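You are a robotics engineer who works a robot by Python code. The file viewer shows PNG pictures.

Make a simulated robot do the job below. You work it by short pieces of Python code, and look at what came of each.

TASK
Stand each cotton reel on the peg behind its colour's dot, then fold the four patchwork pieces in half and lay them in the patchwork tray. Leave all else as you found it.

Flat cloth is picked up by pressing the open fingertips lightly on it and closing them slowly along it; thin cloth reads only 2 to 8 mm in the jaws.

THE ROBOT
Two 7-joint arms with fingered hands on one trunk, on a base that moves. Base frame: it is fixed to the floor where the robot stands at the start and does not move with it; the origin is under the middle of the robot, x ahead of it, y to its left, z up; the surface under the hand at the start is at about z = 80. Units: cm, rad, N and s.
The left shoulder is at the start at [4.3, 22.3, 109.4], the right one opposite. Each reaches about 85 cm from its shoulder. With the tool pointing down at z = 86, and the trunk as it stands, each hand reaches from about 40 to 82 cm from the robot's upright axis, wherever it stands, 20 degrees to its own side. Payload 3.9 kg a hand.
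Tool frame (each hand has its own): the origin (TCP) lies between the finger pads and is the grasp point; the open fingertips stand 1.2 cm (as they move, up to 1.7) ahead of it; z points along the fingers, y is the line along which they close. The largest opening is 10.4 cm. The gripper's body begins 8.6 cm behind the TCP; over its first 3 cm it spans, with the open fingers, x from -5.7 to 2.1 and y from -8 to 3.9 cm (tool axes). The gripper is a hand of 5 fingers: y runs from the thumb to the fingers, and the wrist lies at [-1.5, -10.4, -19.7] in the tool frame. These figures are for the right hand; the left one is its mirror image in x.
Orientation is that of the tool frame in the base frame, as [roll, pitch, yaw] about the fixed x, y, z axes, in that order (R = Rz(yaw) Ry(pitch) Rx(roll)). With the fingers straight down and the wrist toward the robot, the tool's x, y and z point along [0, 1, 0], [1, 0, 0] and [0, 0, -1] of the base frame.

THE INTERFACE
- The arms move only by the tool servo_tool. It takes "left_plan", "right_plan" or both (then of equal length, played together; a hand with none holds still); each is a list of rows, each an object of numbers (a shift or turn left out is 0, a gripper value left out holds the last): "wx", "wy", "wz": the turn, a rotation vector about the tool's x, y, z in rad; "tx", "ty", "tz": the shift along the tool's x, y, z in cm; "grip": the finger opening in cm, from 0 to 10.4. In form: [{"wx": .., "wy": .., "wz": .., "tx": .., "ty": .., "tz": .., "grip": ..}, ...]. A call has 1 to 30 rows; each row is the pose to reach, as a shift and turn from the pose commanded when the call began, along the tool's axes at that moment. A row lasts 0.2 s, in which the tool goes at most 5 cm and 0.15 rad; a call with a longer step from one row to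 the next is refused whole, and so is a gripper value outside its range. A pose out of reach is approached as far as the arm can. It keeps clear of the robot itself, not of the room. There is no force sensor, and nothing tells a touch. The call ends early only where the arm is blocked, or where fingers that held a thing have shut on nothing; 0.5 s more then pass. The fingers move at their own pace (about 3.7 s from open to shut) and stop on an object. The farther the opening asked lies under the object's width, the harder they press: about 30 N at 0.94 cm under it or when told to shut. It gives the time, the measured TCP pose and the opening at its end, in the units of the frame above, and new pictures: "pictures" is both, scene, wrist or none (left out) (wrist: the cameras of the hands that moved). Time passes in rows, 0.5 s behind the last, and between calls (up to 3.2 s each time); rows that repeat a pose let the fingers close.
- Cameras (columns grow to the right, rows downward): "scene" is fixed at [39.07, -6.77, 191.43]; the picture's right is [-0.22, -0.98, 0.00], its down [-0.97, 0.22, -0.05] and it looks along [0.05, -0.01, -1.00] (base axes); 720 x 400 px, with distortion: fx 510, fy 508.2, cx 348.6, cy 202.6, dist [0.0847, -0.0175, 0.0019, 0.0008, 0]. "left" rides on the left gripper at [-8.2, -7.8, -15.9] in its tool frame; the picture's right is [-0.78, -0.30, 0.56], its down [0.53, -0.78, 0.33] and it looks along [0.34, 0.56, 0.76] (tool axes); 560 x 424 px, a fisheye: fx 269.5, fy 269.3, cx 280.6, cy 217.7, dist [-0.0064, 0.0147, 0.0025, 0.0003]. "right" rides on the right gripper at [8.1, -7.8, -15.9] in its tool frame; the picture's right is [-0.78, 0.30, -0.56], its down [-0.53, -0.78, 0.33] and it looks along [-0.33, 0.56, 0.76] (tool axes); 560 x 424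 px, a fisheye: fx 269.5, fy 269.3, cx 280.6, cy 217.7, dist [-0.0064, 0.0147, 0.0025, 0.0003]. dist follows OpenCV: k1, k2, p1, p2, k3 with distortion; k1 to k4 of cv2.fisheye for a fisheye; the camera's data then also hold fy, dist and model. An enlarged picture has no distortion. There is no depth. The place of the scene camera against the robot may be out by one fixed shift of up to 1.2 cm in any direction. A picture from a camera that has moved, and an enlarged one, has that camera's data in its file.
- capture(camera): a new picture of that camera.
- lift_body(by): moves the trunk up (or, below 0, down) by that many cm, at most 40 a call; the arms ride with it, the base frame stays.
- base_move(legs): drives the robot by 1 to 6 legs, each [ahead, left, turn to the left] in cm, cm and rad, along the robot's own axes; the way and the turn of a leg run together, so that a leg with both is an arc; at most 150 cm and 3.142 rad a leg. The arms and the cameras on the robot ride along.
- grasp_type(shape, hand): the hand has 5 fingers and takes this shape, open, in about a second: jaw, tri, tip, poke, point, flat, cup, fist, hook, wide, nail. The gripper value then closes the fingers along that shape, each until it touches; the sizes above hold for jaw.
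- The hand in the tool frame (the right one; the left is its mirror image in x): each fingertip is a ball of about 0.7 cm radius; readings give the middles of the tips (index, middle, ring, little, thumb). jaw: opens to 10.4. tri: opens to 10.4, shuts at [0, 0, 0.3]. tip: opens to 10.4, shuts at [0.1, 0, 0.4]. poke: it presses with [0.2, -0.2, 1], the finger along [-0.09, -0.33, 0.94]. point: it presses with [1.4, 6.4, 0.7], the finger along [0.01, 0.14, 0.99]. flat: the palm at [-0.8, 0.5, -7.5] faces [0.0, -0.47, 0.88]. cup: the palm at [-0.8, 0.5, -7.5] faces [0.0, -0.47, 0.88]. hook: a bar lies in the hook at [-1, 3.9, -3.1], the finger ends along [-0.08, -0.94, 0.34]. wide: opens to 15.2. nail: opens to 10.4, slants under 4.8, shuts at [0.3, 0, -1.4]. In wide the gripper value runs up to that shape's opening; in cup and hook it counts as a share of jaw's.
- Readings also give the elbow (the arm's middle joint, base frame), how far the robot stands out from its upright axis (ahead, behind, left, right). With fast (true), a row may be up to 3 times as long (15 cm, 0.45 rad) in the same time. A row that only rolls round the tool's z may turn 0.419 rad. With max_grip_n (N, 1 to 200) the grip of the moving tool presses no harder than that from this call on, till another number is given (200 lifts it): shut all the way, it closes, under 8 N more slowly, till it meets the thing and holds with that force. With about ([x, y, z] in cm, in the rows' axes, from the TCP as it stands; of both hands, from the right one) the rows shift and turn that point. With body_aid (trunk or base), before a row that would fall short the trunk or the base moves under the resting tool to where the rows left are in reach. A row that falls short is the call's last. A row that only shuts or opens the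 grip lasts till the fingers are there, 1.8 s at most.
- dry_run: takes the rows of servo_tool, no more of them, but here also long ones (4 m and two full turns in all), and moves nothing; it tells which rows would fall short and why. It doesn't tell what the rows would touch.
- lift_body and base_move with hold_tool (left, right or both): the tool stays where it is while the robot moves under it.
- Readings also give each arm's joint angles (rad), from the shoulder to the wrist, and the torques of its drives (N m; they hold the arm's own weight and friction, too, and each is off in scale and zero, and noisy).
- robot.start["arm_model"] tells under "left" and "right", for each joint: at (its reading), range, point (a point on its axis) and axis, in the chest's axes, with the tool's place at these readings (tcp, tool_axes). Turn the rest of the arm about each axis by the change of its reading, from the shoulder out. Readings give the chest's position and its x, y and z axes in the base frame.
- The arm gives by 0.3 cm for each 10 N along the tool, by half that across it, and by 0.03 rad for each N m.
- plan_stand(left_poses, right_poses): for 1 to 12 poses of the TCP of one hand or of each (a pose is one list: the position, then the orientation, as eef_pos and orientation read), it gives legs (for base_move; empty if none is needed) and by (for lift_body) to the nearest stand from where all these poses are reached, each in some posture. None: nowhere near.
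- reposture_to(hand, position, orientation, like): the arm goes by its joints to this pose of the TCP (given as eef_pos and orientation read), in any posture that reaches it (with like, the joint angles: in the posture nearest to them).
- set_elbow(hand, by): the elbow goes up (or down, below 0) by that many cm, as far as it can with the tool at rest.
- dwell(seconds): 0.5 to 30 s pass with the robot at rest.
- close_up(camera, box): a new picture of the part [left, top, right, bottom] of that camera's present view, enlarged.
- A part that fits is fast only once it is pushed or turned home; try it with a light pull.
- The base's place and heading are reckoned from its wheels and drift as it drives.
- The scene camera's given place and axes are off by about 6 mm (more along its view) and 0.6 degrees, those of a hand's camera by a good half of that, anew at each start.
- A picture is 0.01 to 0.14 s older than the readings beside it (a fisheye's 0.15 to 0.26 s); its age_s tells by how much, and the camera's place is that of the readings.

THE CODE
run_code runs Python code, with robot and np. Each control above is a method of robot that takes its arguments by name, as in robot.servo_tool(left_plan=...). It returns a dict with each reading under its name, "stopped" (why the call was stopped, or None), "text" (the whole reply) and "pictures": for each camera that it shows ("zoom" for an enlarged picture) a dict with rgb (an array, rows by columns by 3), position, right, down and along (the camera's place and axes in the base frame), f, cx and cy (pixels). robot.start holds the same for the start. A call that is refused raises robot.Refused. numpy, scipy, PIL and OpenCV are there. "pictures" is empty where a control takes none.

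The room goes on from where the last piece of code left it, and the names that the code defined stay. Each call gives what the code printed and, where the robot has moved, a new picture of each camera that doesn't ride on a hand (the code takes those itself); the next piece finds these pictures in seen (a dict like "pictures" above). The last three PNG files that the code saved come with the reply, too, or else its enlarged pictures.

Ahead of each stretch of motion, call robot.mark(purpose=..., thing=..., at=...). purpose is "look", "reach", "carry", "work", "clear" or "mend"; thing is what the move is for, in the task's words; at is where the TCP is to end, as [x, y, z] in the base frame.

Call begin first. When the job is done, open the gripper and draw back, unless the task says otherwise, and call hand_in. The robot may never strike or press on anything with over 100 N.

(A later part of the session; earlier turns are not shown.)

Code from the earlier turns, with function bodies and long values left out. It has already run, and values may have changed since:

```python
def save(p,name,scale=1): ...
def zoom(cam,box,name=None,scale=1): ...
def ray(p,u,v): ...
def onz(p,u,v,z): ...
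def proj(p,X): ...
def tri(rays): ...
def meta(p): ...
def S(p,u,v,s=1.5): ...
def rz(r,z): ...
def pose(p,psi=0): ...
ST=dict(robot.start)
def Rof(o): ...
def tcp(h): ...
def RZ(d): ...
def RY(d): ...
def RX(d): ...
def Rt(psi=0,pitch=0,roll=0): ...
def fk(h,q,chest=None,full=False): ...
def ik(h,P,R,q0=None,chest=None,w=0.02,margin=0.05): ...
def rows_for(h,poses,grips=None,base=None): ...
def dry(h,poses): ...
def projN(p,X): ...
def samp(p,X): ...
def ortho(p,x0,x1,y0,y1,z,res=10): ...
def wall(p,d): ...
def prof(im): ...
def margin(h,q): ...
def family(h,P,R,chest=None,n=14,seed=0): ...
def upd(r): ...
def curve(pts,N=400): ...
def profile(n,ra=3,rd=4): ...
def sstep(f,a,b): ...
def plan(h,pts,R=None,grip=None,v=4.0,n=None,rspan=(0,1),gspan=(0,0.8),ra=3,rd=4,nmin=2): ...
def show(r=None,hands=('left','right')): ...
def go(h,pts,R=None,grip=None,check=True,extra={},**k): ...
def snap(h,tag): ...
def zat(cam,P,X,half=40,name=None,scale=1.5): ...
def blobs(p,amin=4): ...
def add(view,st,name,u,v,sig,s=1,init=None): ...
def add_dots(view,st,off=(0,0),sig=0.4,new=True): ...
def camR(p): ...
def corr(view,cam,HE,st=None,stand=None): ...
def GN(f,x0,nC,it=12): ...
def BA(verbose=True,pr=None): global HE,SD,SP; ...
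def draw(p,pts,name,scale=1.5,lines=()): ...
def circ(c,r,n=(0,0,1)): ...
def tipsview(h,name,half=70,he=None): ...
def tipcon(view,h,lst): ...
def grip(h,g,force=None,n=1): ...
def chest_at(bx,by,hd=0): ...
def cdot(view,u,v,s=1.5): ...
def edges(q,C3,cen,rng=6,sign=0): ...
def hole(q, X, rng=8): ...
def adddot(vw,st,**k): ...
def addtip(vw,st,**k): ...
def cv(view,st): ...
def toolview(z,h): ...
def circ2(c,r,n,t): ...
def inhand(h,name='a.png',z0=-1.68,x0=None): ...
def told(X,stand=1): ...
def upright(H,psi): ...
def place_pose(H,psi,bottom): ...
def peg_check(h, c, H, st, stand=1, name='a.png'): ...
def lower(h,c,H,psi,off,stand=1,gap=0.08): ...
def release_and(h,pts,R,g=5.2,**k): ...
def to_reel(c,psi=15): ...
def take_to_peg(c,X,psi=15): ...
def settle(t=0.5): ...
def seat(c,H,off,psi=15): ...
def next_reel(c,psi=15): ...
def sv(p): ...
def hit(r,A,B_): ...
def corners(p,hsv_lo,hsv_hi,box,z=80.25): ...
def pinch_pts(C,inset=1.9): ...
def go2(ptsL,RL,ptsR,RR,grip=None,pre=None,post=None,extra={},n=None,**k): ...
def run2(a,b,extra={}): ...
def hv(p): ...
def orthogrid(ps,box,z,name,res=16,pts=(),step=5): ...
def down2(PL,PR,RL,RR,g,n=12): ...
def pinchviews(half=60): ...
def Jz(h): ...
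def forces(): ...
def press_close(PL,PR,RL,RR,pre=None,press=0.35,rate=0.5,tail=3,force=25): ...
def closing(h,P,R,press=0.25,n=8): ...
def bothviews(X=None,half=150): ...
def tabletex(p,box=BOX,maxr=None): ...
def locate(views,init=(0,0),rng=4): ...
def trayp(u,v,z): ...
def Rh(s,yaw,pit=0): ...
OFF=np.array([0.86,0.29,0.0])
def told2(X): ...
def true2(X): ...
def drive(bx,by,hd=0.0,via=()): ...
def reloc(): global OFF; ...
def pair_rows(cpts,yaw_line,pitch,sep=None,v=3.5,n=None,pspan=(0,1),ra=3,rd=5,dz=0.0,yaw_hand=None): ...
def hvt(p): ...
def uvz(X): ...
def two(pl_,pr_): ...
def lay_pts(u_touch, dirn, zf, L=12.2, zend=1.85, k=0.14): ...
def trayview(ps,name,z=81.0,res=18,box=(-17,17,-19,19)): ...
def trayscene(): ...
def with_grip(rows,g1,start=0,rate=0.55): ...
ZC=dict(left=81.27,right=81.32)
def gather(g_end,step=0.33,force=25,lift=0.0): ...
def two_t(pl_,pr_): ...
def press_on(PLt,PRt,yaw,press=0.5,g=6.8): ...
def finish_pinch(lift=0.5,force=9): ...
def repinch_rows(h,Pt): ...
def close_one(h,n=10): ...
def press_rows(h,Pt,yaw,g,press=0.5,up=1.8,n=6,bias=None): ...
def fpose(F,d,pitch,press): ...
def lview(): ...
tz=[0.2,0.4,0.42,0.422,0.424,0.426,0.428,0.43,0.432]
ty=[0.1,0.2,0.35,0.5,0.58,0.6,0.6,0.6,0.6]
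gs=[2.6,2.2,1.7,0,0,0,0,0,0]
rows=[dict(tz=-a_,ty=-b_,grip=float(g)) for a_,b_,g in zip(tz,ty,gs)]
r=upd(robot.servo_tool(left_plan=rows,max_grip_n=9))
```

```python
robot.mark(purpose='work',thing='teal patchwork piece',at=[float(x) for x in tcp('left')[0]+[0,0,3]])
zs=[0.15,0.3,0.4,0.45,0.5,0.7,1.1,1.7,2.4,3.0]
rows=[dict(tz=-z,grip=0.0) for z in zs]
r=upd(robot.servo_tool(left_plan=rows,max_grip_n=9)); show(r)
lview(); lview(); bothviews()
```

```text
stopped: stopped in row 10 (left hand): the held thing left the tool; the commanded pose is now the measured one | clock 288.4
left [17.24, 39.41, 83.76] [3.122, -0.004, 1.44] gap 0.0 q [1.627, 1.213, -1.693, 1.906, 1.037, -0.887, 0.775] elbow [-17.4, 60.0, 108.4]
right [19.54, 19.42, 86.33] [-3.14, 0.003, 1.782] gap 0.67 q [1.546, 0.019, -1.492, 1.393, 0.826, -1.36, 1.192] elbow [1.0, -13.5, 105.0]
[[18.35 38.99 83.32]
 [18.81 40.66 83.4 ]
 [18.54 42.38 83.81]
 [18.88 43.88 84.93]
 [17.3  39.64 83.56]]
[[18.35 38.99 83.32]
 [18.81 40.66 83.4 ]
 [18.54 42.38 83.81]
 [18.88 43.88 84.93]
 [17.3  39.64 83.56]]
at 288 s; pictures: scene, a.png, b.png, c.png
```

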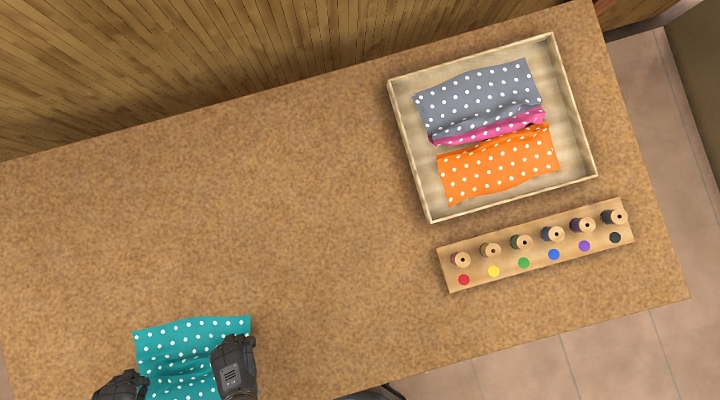

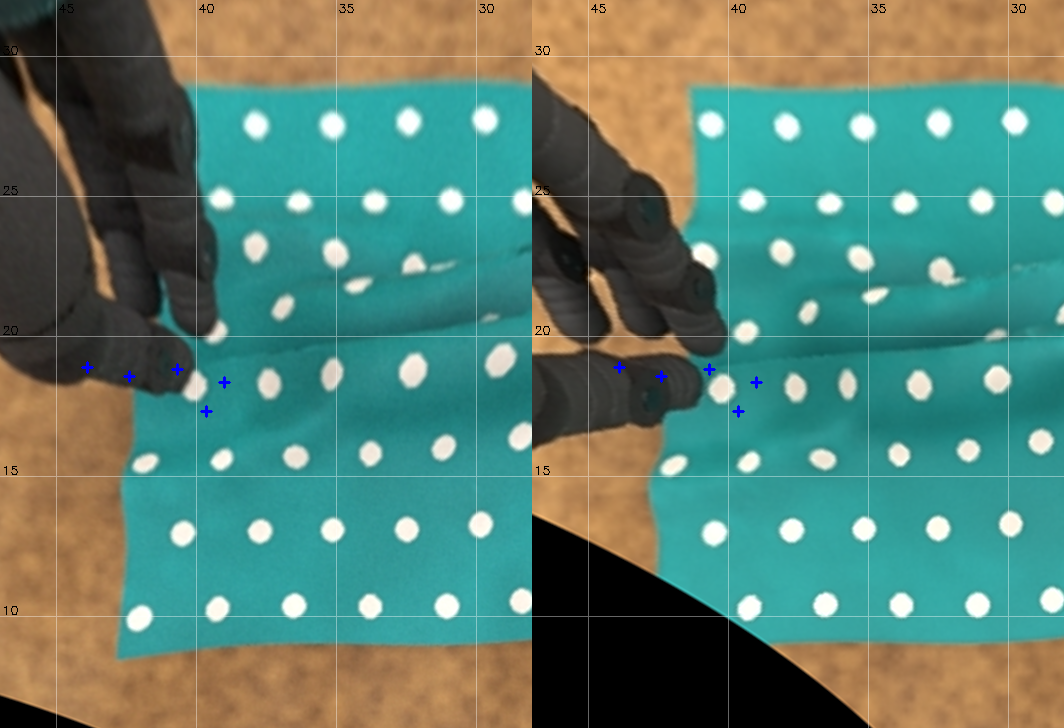

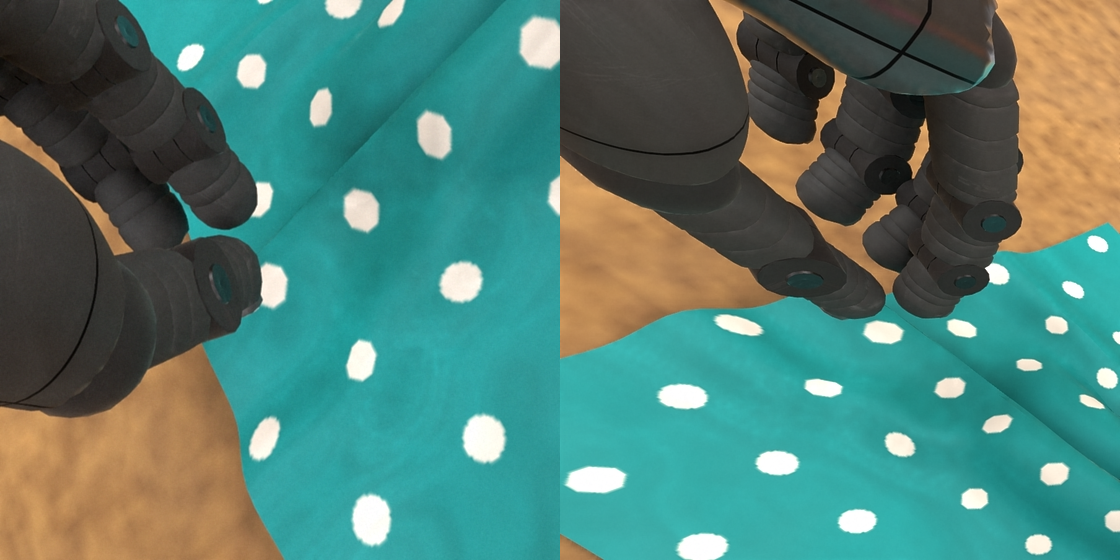

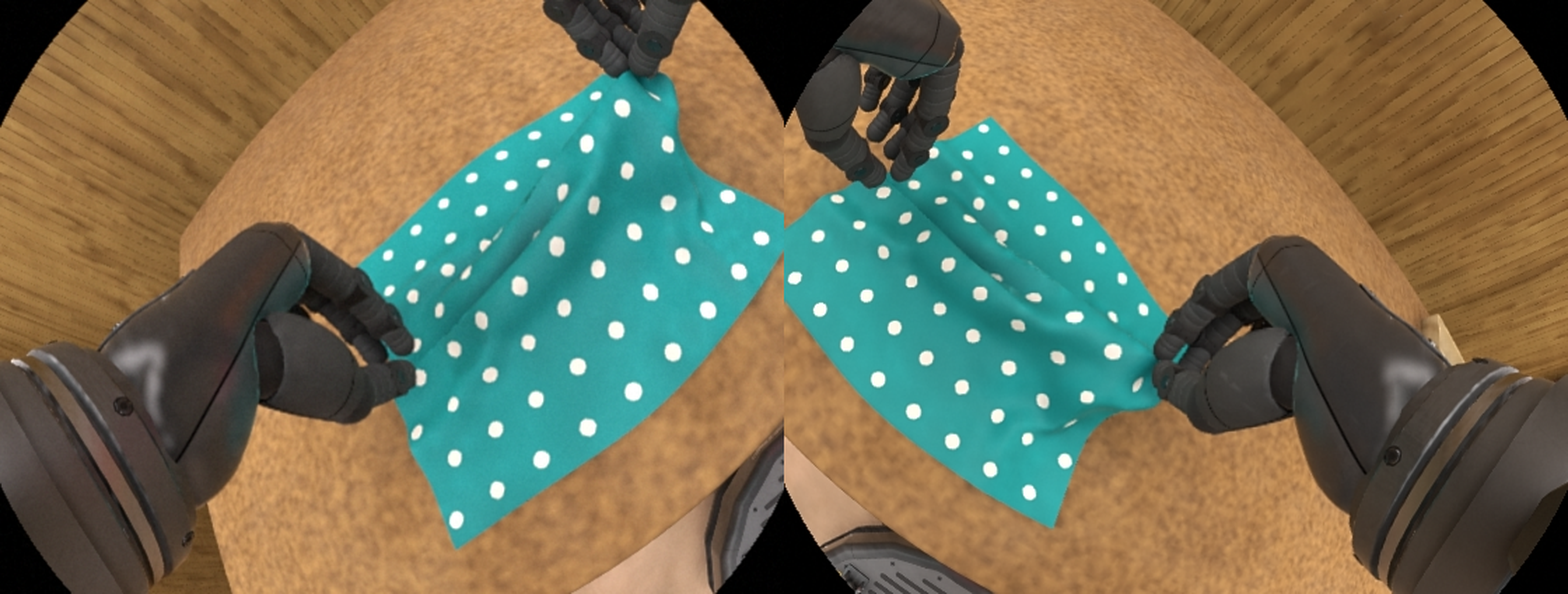

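```python
LY=-1.0
def fpose(F,d,pitch,press):
    R=Rh(1,LY-OFF[2],pitch); Ft=told2([F[0],F[1],ZC['left']-0.37-press])
    return (Ft-R@np.array([0.25,d/2,0.37]),R)
F0=np.array([20.35,40.55]); F1=np.array([23.45,40.35])
robot.mark(purpose='mend',thing='teal patchwork piece',at=[float(x) for x in fpose(F1,8.2,-0.8,0.1)[0]])
p,_=tcp('left'); P0,R0=fpose(F0,5.1,-0.8,0.0); d=P0-p
aa=[0.1,0.3,0.55,0.8,1,1,1,1,1]; bb=[0,0,0,0.03,0.1,0.25,0.45,0.7,0.92]
poses=[(p+np.r_[d[:2]*a_,d[2]*b_],R0) for a_,b_ in zip(aa,bb)]; gs=[3.6]*len(aa)
poses+=[fpose(F0,5.1,-0.8,0.25),fpose(F0,5.1,-0.8,0.5)]; gs+=[3.6]*2
n=9
for i in range(1,n+1):
    t=i/n; poses.append(fpose(F0+(F1-F0)*t,5.1+3.1*t,-0.8,0.5)); gs.append(float(3.6+3.1*min(1,(i+0.5)/n)))
rows=rows_for('left',poses,gs)
r=upd(robot.servo_tool(left_plan=rows,max_grip_n=25)); show(r)
lview(); lview()
```

```text
stopped: None | clock 292.9
left [18.81, 40.48, 81.21] [3.131, 0.0, 1.377] gap 6.38 q [1.569, 1.18, -1.693, 1.784, 1.105, -0.782, 0.621] elbow [-16.5, 59.5, 107.5]
right [19.47, 19.4, 86.38] [-3.14, 0.003, 1.782] gap 0.67 q [1.546, 0.017, -1.492, 1.389, 0.826, -1.36, 1.19] elbow [1.0, -13.4, 105.0]
[[22.8  39.47 80.85]
 [23.82 41.02 80.94]
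 [23.42 42.81 81.3 ]
 [23.61 44.1  82.35]
 [15.45 41.4  80.89]]
[[22.8  39.47 80.85]
 [23.82 41.02 80.94]
 [23.42 42.81 81.3 ]
 [23.61 44.1  82.35]
 [15.45 41.4  80.89]]
at 293 s; pictures: scene, a.png, b.png
```

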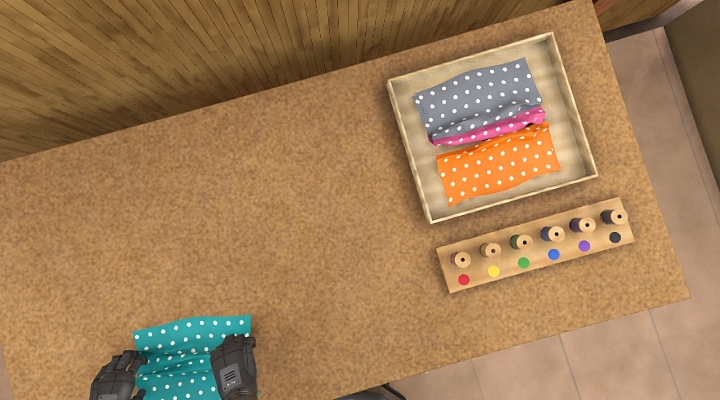

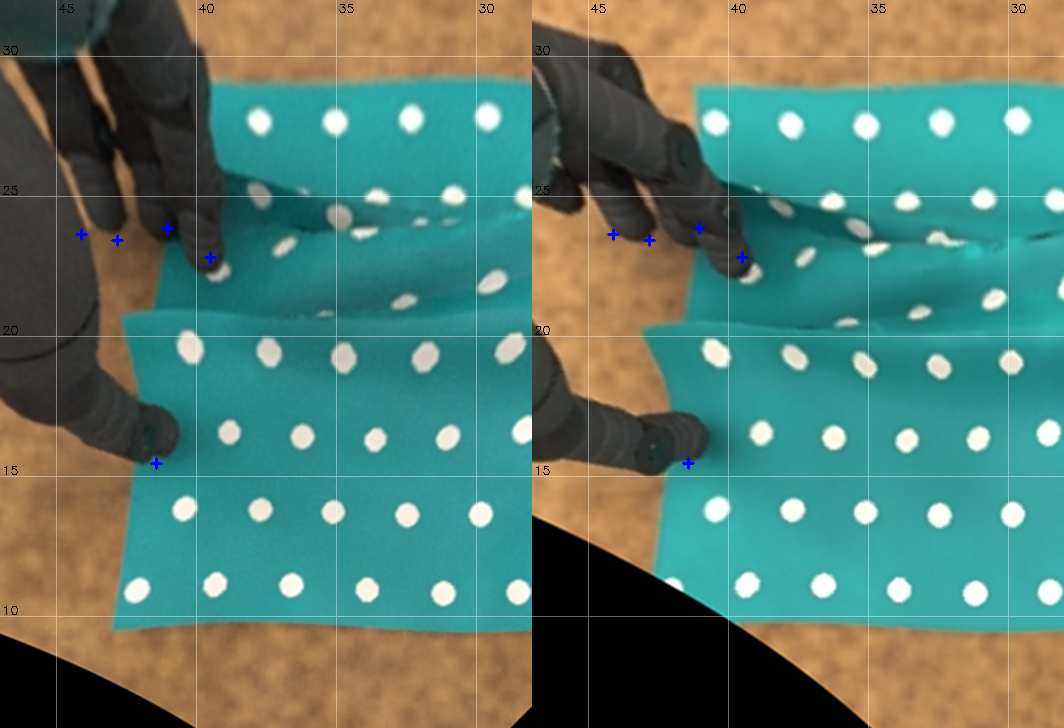

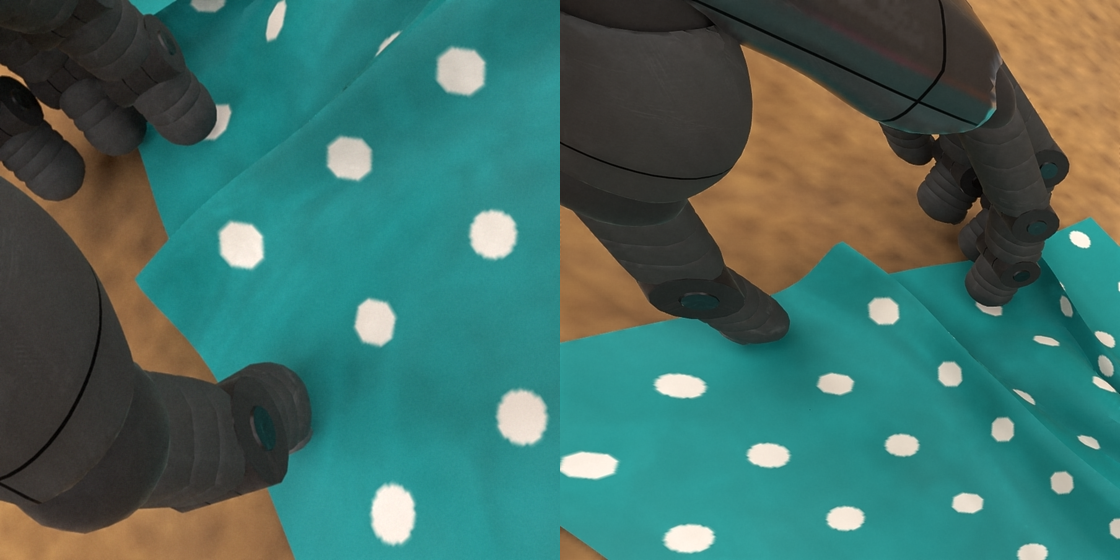

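```python
print(tcp('left')[0],tcp('right')[0],ST['left_finger_gap'],ST['right_finger_gap'])
lview(); bothviews()
```

```text
[18.81 40.48 81.21] [19.47 19.4  86.38] 6.38 0.67
[[22.8  39.47 80.85]
 [23.82 41.02 80.94]
 [23.42 42.81 81.3 ]
 [23.61 44.1  82.35]
 [15.45 41.4  80.89]]
at 293 s; pictures: a.png, b.png, c.png
```

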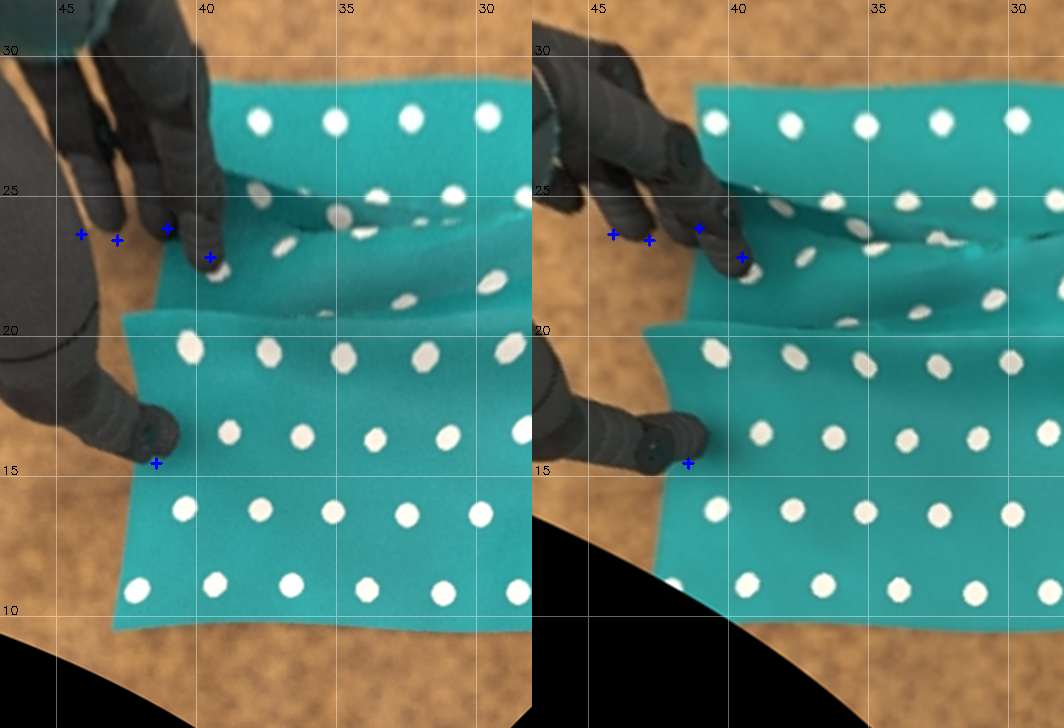

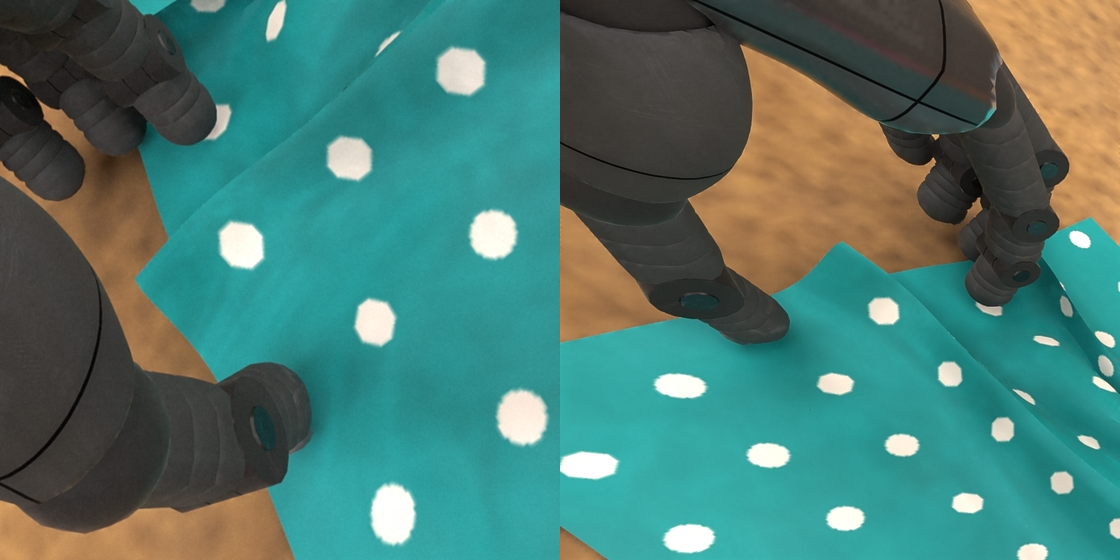

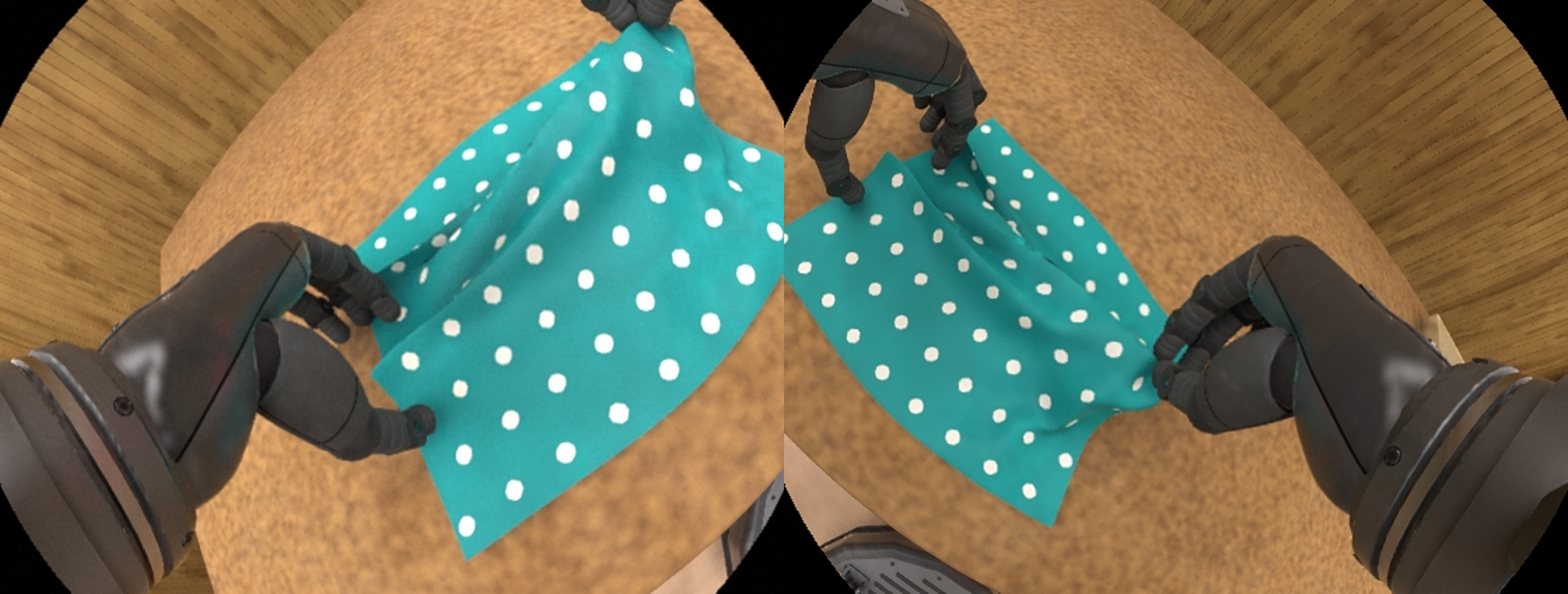

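```python
robot.mark(purpose='mend',thing='teal patchwork piece',at=[float(x) for x in tcp('left')[0]])
gs=np.linspace(6.7,9.2,8)[1:]
rows=[dict(tz=0.012*(i+1),ty=-0.02*(i+1),grip=float(g)) for i,g in enumerate(gs)]+[dict(tz=0.09,ty=-0.15,grip=9.2)]
r=upd(robot.servo_tool(left_plan=rows,max_grip_n=25)); show(r)
lview(); lview()
```

```text
stopped: None | clock 296.3
left [18.68, 40.58, 81.2] [3.126, -0.002, 1.379] gap 9.39 q [1.567, 1.187, -1.693, 1.791, 1.094, -0.778, 0.628] elbow [-16.7, 59.6, 107.5]
right [19.47, 19.4, 86.36] [-3.14, 0.003, 1.782] gap 0.67 q [1.545, 0.017, -1.492, 1.388, 0.827, -1.358, 1.189] elbow [1.0, -13.4, 105.0]
[[24.3  39.29 80.88]
 [24.66 40.86 80.9 ]
 [25.01 42.59 81.34]
 [25.25 44.14 82.94]
 [14.   41.85 80.91]]
[[24.3  39.29 80.88]
 [24.66 40.86 80.9 ]
 [25.01 42.59 81.34]
 [25.25 44.14 82.94]
 [14.   41.85 80.91]]
at 296 s; pictures: scene, a.png, b.png
```

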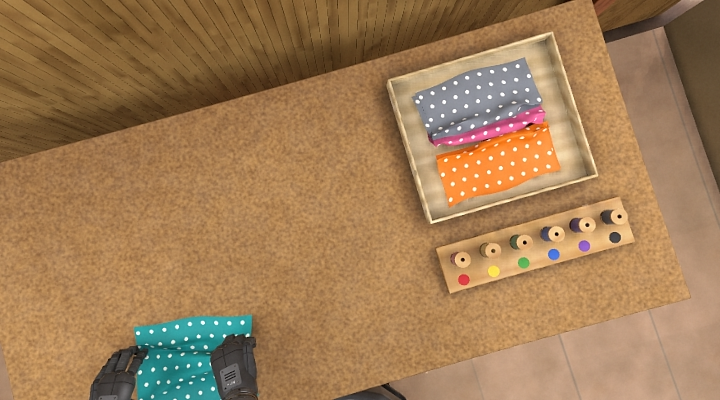

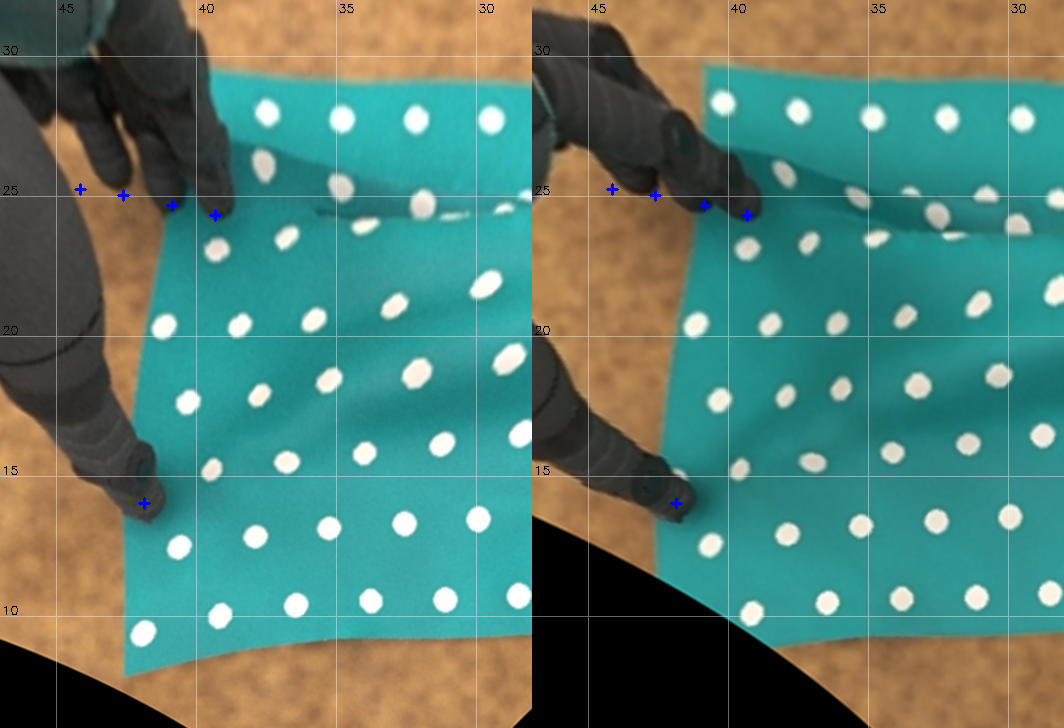

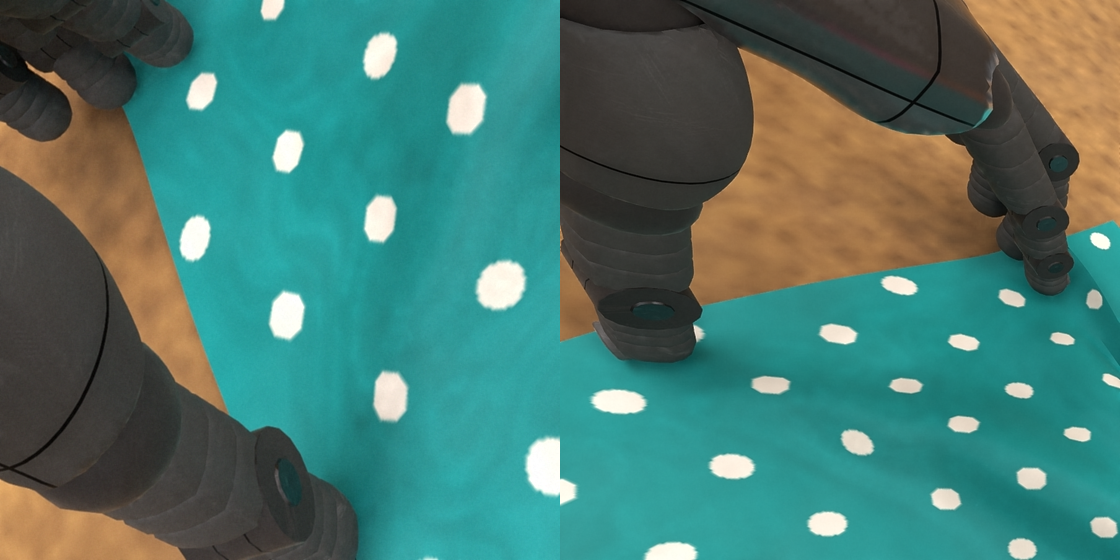

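```python
Pc,Rc=fpose(F1,8.2,-0.8,0.5); Pc=Pc+Rc@np.array([0,-0.15,0.09])
Fn=true2(Pc+Rc@np.array([0.25,5.35,0.37]))[:2]; print(Fn)
F2=Fn+[0.9,-0.05]
robot.mark(purpose='reach',thing='teal patchwork piece',at=[float(x) for x in fpose(F2,7.2,-2,0.1)[0]])
poses=[fpose(Fn+(F2-Fn)*t,10.7,-0.8,0.58) for t in (0.33,0.67,1)]; gs=[9.2]*3
poses+=[fpose(F2,10.7,3.5,0.54),fpose(F2,10.7,7,0.5)]; gs+=[9.2,9.2]
for t in np.linspace(0,1,9)[1:]:
    poses.append(fpose(F2,10.7-3.5*t,7+5*t,0.5)); gs.append(float(9.2-3.2*min(1,t+0.06)))
poses+=[fpose(F2,7.2,12,0.505)]; gs+=[6.0]
rows=rows_for('left',poses,gs)
print(np.round([[r_[k] for k in('tx','ty','tz','wx')] for r_ in rows],2))
r=upd(robot.servo_tool(left_plan=rows,max_grip_n=25)); show(r)
lview(); lview()
```

```text
[24.53 40.14]
[[ 0.13  0.26  0.59  0.  ]
 [ 0.17  0.57  0.59  0.  ]
 [ 0.21  0.86  0.6   0.  ]
 [ 0.22  0.91  0.16  0.08]
 [ 0.23  0.96 -0.2   0.14]
 [ 0.23  1.19 -0.22  0.15]
 [ 0.23  1.42 -0.24  0.16]
 [ 0.23  1.65 -0.26  0.17]
 [ 0.23  1.88 -0.27  0.18]
 [ 0.24  2.1  -0.28  0.19]
 [ 0.24  2.33 -0.28  0.2 ]
 [ 0.24  2.56 -0.27  0.21]
 [ 0.24  2.78 -0.26  0.22]
 [ 0.24  2.78 -0.26  0.22]]
stopped: None | clock 299.6
left [21.54, 40.14, 81.86] [-2.962, 0.045, 1.371] gap 5.72 q [1.628, 1.005, -1.689, 1.499, 1.431, -0.951, 0.368] elbow [-11.6, 56.5, 108.2]
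right [19.41, 19.38, 86.41] [-3.14, 0.003, 1.782] gap 0.67 q [1.545, 0.016, -1.494, 1.386, 0.826, -1.358, 1.189] elbow [1.0, -13.3, 105.1]
[[25.06 39.14 80.95]
 [25.54 40.75 80.87]
 [26.2  42.4  81.08]
 [26.58 43.81 82.19]
 [18.4  41.13 82.21]]
[[25.06 39.14 80.95]
 [25.54 40.75 80.87]
 [26.2  42.4  81.08]
 [26.58 43.81 82.19]
 [18.4  41.13 82.21]]
at 300 s; pictures: scene, a.png, b.png
```

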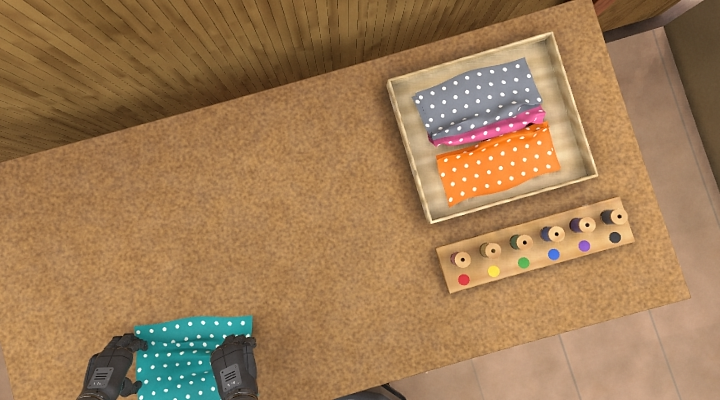

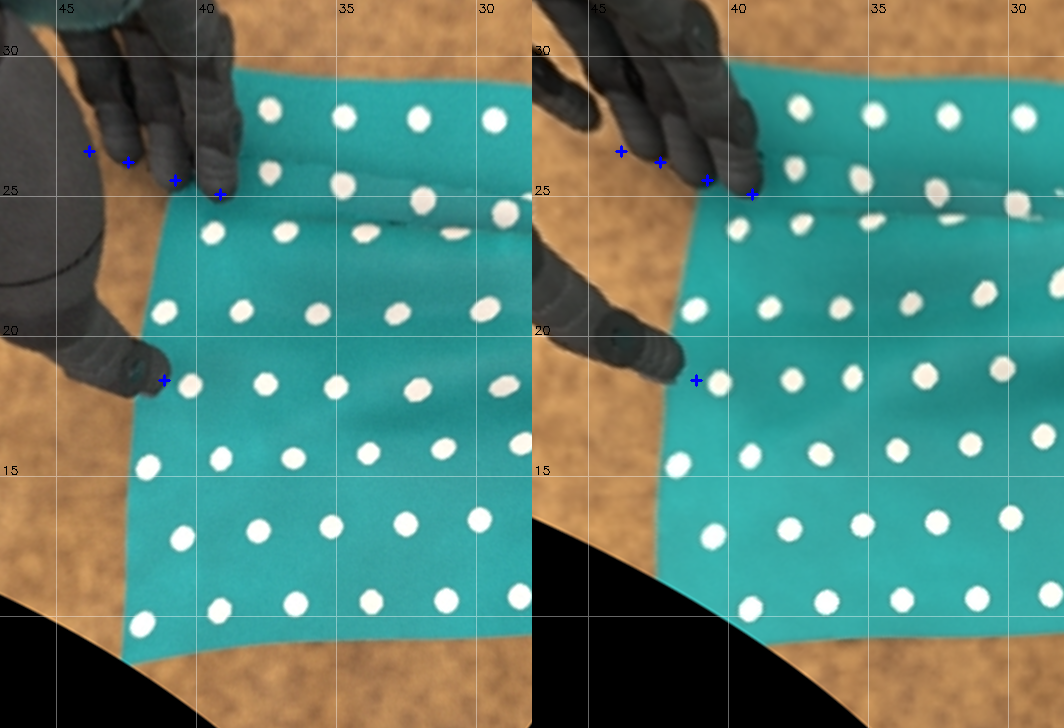

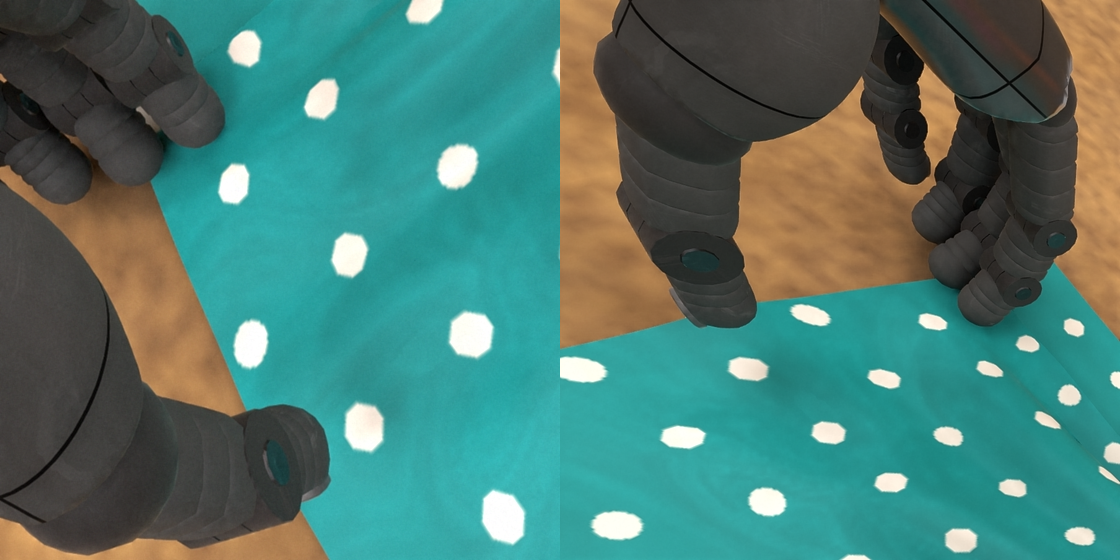

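```python
robot.mark(purpose='work',thing='teal patchwork piece',at=[float(x) for x in fpose(F2,7.2,-2,0.1)[0]])
LY=-2.0
poses=[fpose(F2,7.2,p_,q_) for p_,q_ in((9,0.5),(5,0.5),(1.5,0.5),(-1,0.5),(-2.0,0.48))]; gs=[6.0]*5
rows=rows_for('left',poses,gs)
r=upd(robot.servo_tool(left_plan=rows,max_grip_n=25)); show(r)
lview(); lview()
```

```text
stopped: None | clock 301.3
left [21.28, 40.29, 81.24] [3.121, -0.012, 1.365] gap 6.37 q [1.571, 1.112, -1.693, 1.681, 1.14, -0.763, 0.565] elbow [-14.6, 58.5, 107.4]
right [19.34, 19.37, 86.45] [3.142, 0.003, 1.782] gap 0.67 q [1.543, 0.016, -1.494, 1.384, 0.826, -1.358, 1.189] elbow [1.0, -13.3, 105.0]
[[25.96 39.06 80.86]
 [25.64 40.9  80.97]
 [25.9  42.53 81.36]
 [26.18 43.87 82.55]
 [17.88 41.29 80.85]]
[[25.96 39.06 80.86]
 [25.64 40.9  80.97]
 [25.9  42.53 81.36]
 [26.18 43.87 82.55]
 [17.88 41.29 80.85]]
at 302 s; pictures: scene, a.png, b.png
```

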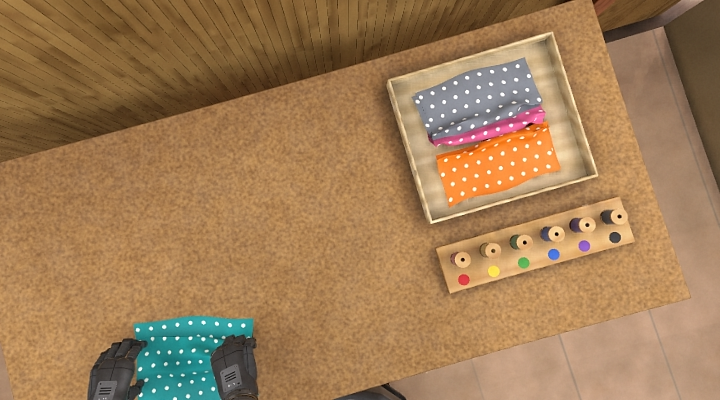

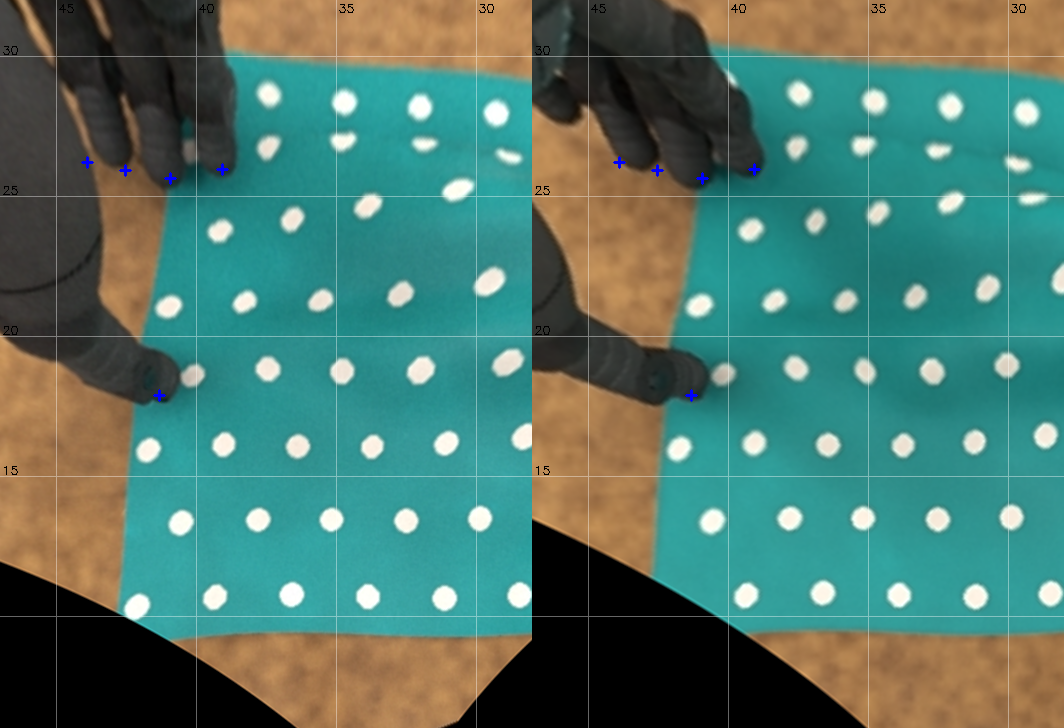

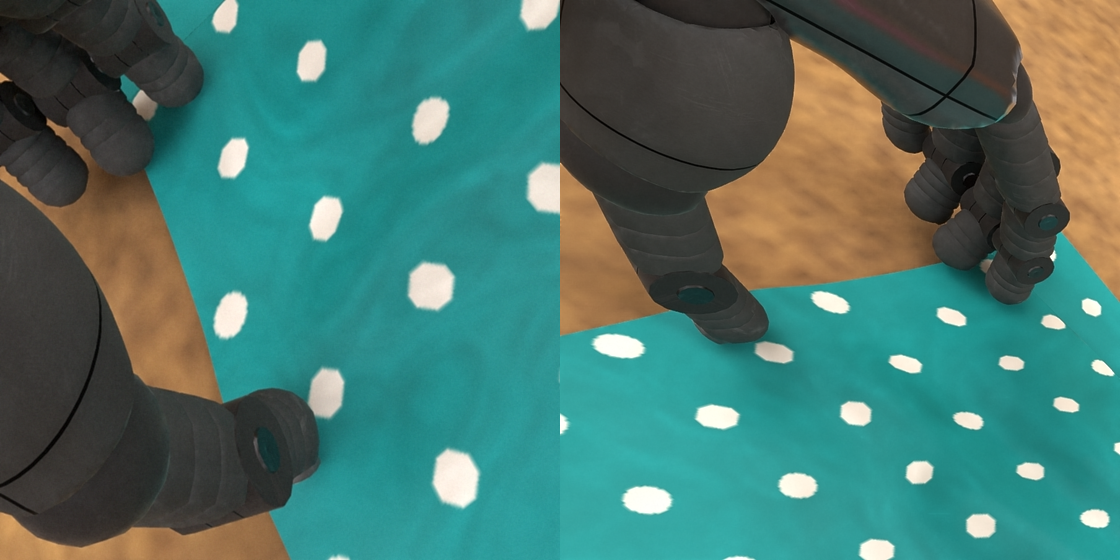

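```python
gs=np.linspace(6.2,4.0,8)[1:]
rows=[dict(tz=0.004*(i+1),ty=-float(0.62*(6.3-g)),grip=float(g)) for i,g in enumerate(gs)]
rows.append(dict(rows[-1],tz=0.035))
r=upd(robot.servo_tool(left_plan=rows,max_grip_n=25)); show(r)
lview(); lview()
```

```text
stopped: None | clock 303.8
left [20.51, 40.55, 81.17] [3.103, -0.011, 1.364] gap 3.93 q [1.559, 1.154, -1.686, 1.731, 1.103, -0.745, 0.59] elbow [-15.7, 59.1, 107.4]
right [19.51, 19.33, 86.38] [-3.14, 0.003, 1.782] gap 0.67 q [1.545, 0.016, -1.494, 1.389, 0.826, -1.36, 1.19] elbow [1.0, -13.4, 105.1]
[[23.98 39.59 80.88]
 [23.9  41.34 80.87]
 [24.24 42.88 81.31]
 [24.74 44.39 82.49]
 [19.22 41.18 80.95]]
[[23.98 39.59 80.88]
 [23.9  41.34 80.87]
 [24.24 42.88 81.31]
 [24.74 44.39 82.49]
 [19.22 41.18 80.95]]
at 304 s; pictures: scene, a.png, b.png
```

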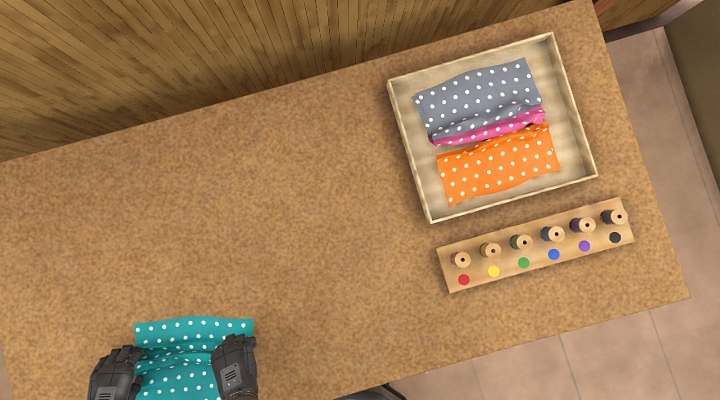

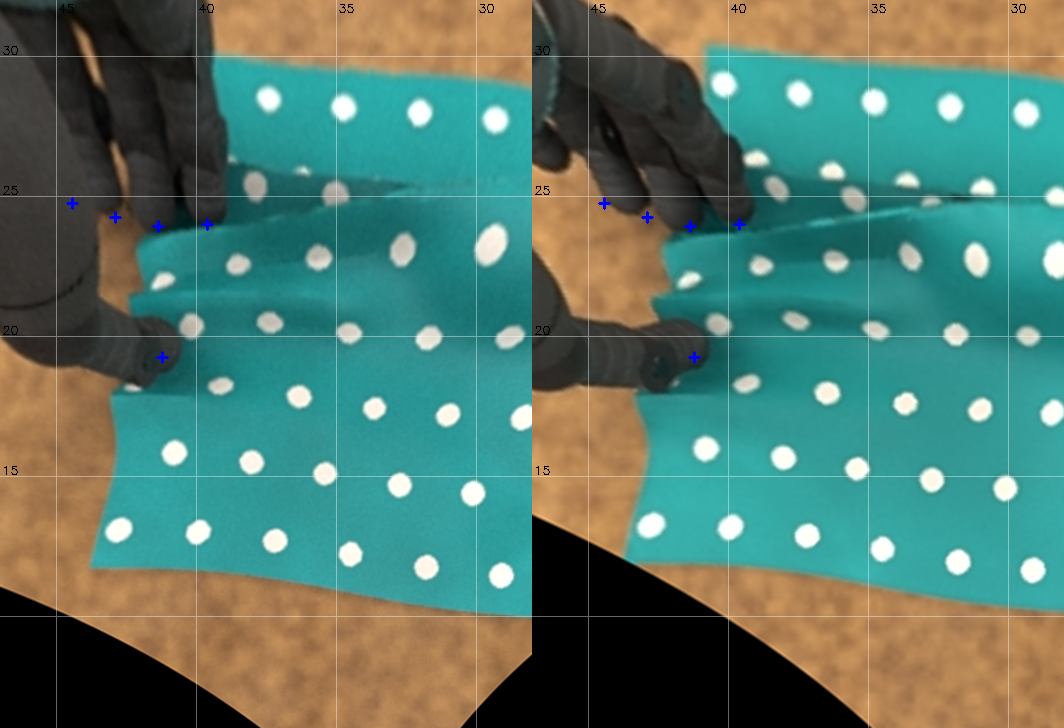

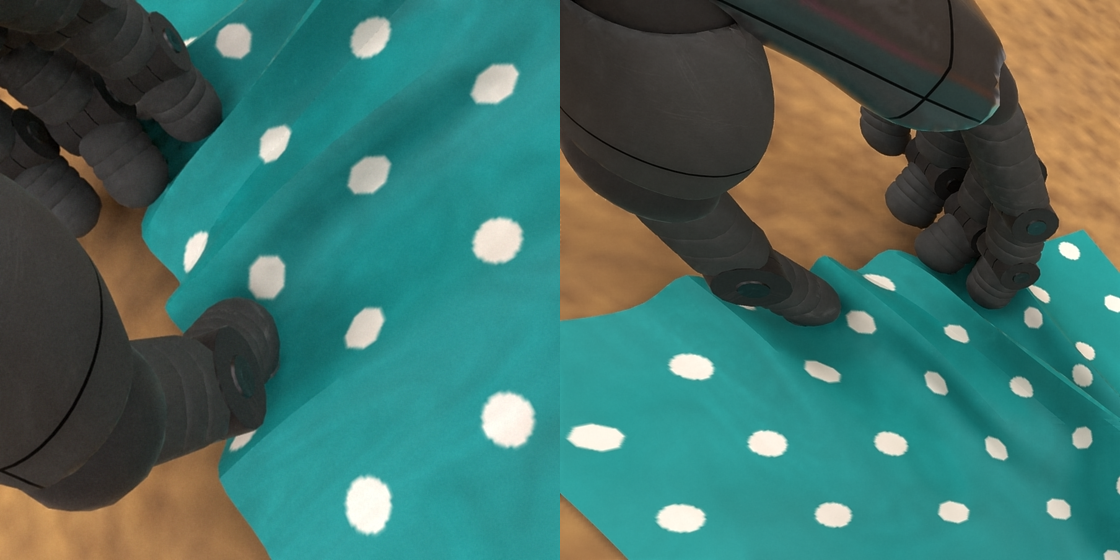

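```python
gs=np.linspace(3.95,2.55,5)[1:]
rows=[dict(tz=-0.02*(i+1),ty=-float(0.5*(3.95-g)),grip=float(g)) for i,g in enumerate(gs)]
rows.append(dict(rows[-1],tz=-0.085))
r=upd(robot.servo_tool(left_plan=rows,max_grip_n=25)); show(r)
lview(); lview()
```

```text
stopped: None | clock 305.4
left [19.66, 40.75, 81.09] [3.098, -0.009, 1.365] gap 2.45 q [1.552, 1.178, -1.686, 1.763, 1.082, -0.74, 0.609] elbow [-16.5, 59.5, 107.3]
right [19.47, 19.4, 86.4] [-3.14, 0.003, 1.782] gap 0.67 q [1.545, 0.017, -1.494, 1.388, 0.826, -1.358, 1.19] elbow [1.0, -13.4, 105.1]
[[23.13 39.79 80.82]
 [21.98 41.78 80.83]
 [22.5  43.29 81.25]
 [23.   44.77 82.49]
 [19.62 40.98 81.01]]
[[23.13 39.79 80.82]
 [21.98 41.78 80.83]
 [22.5  43.29 81.25]
 [23.   44.77 82.49]
 [19.62 40.98 81.01]]
at 305 s; pictures: scene, a.png, b.png
```

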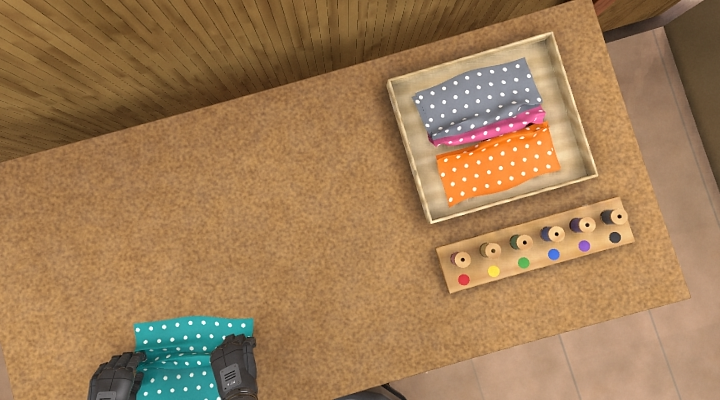

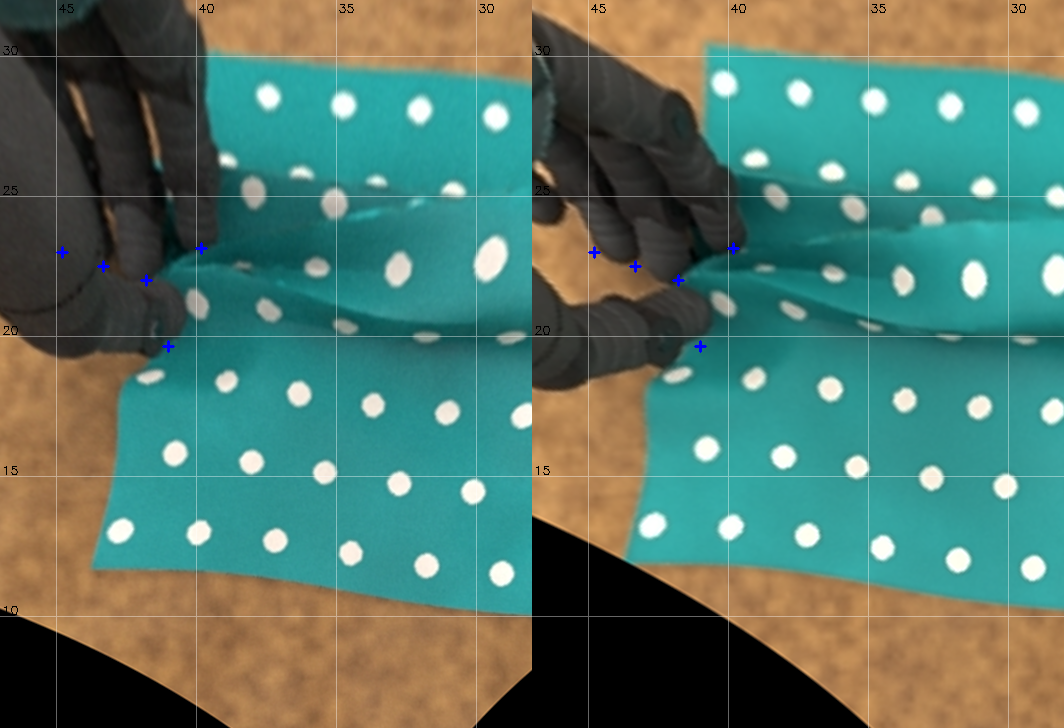

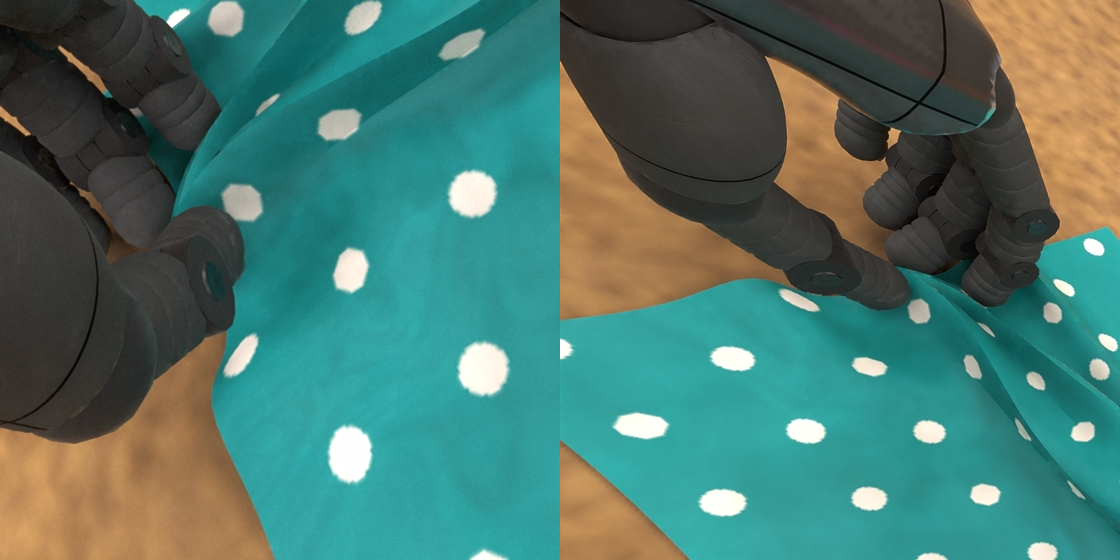

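```python
tz=[0.2,0.38,0.40,0.402,0.404,0.406,0.408,0.41]; ty=[0.0,0.0,0.05,0.1,0.1,0.1,0.1,0.1]; tx=[0.1,0.25,0.35,0.35,0.35,0.35,0.35,0.35]; gs=[2.3,1.9,0,0,0,0,0,0]
rows=[dict(tz=-a_,ty=-b_,tx=-c_,grip=float(g)) for a_,b_,c_,g in zip(tz,ty,tx,gs)]
r=upd(robot.servo_tool(left_plan=rows,max_grip_n=9)); show(r)
lview(); lview()
```

```text
stopped: None | clock 307.2
left [19.45, 40.68, 81.13] [3.105, -0.012, 1.371] gap 2.55 q [1.553, 1.18, -1.682, 1.777, 1.07, -0.759, 0.625] elbow [-16.5, 59.5, 107.4]
right [19.53, 19.39, 86.36] [-3.14, 0.003, 1.782] gap 0.67 q [1.545, 0.019, -1.492, 1.391, 0.826, -1.36, 1.19] elbow [1.0, -13.4, 105.1]
[[23.02 39.87 80.83]
 [21.76 41.72 80.86]
 [22.28 43.24 81.29]
 [22.61 44.79 82.44]
 [19.63 40.91 81.22]]
[[23.02 39.87 80.83]
 [21.76 41.72 80.86]
 [22.28 43.24 81.29]
 [22.61 44.79 82.44]
 [19.63 40.91 81.22]]
at 307 s; pictures: scene, a.png, b.png
```

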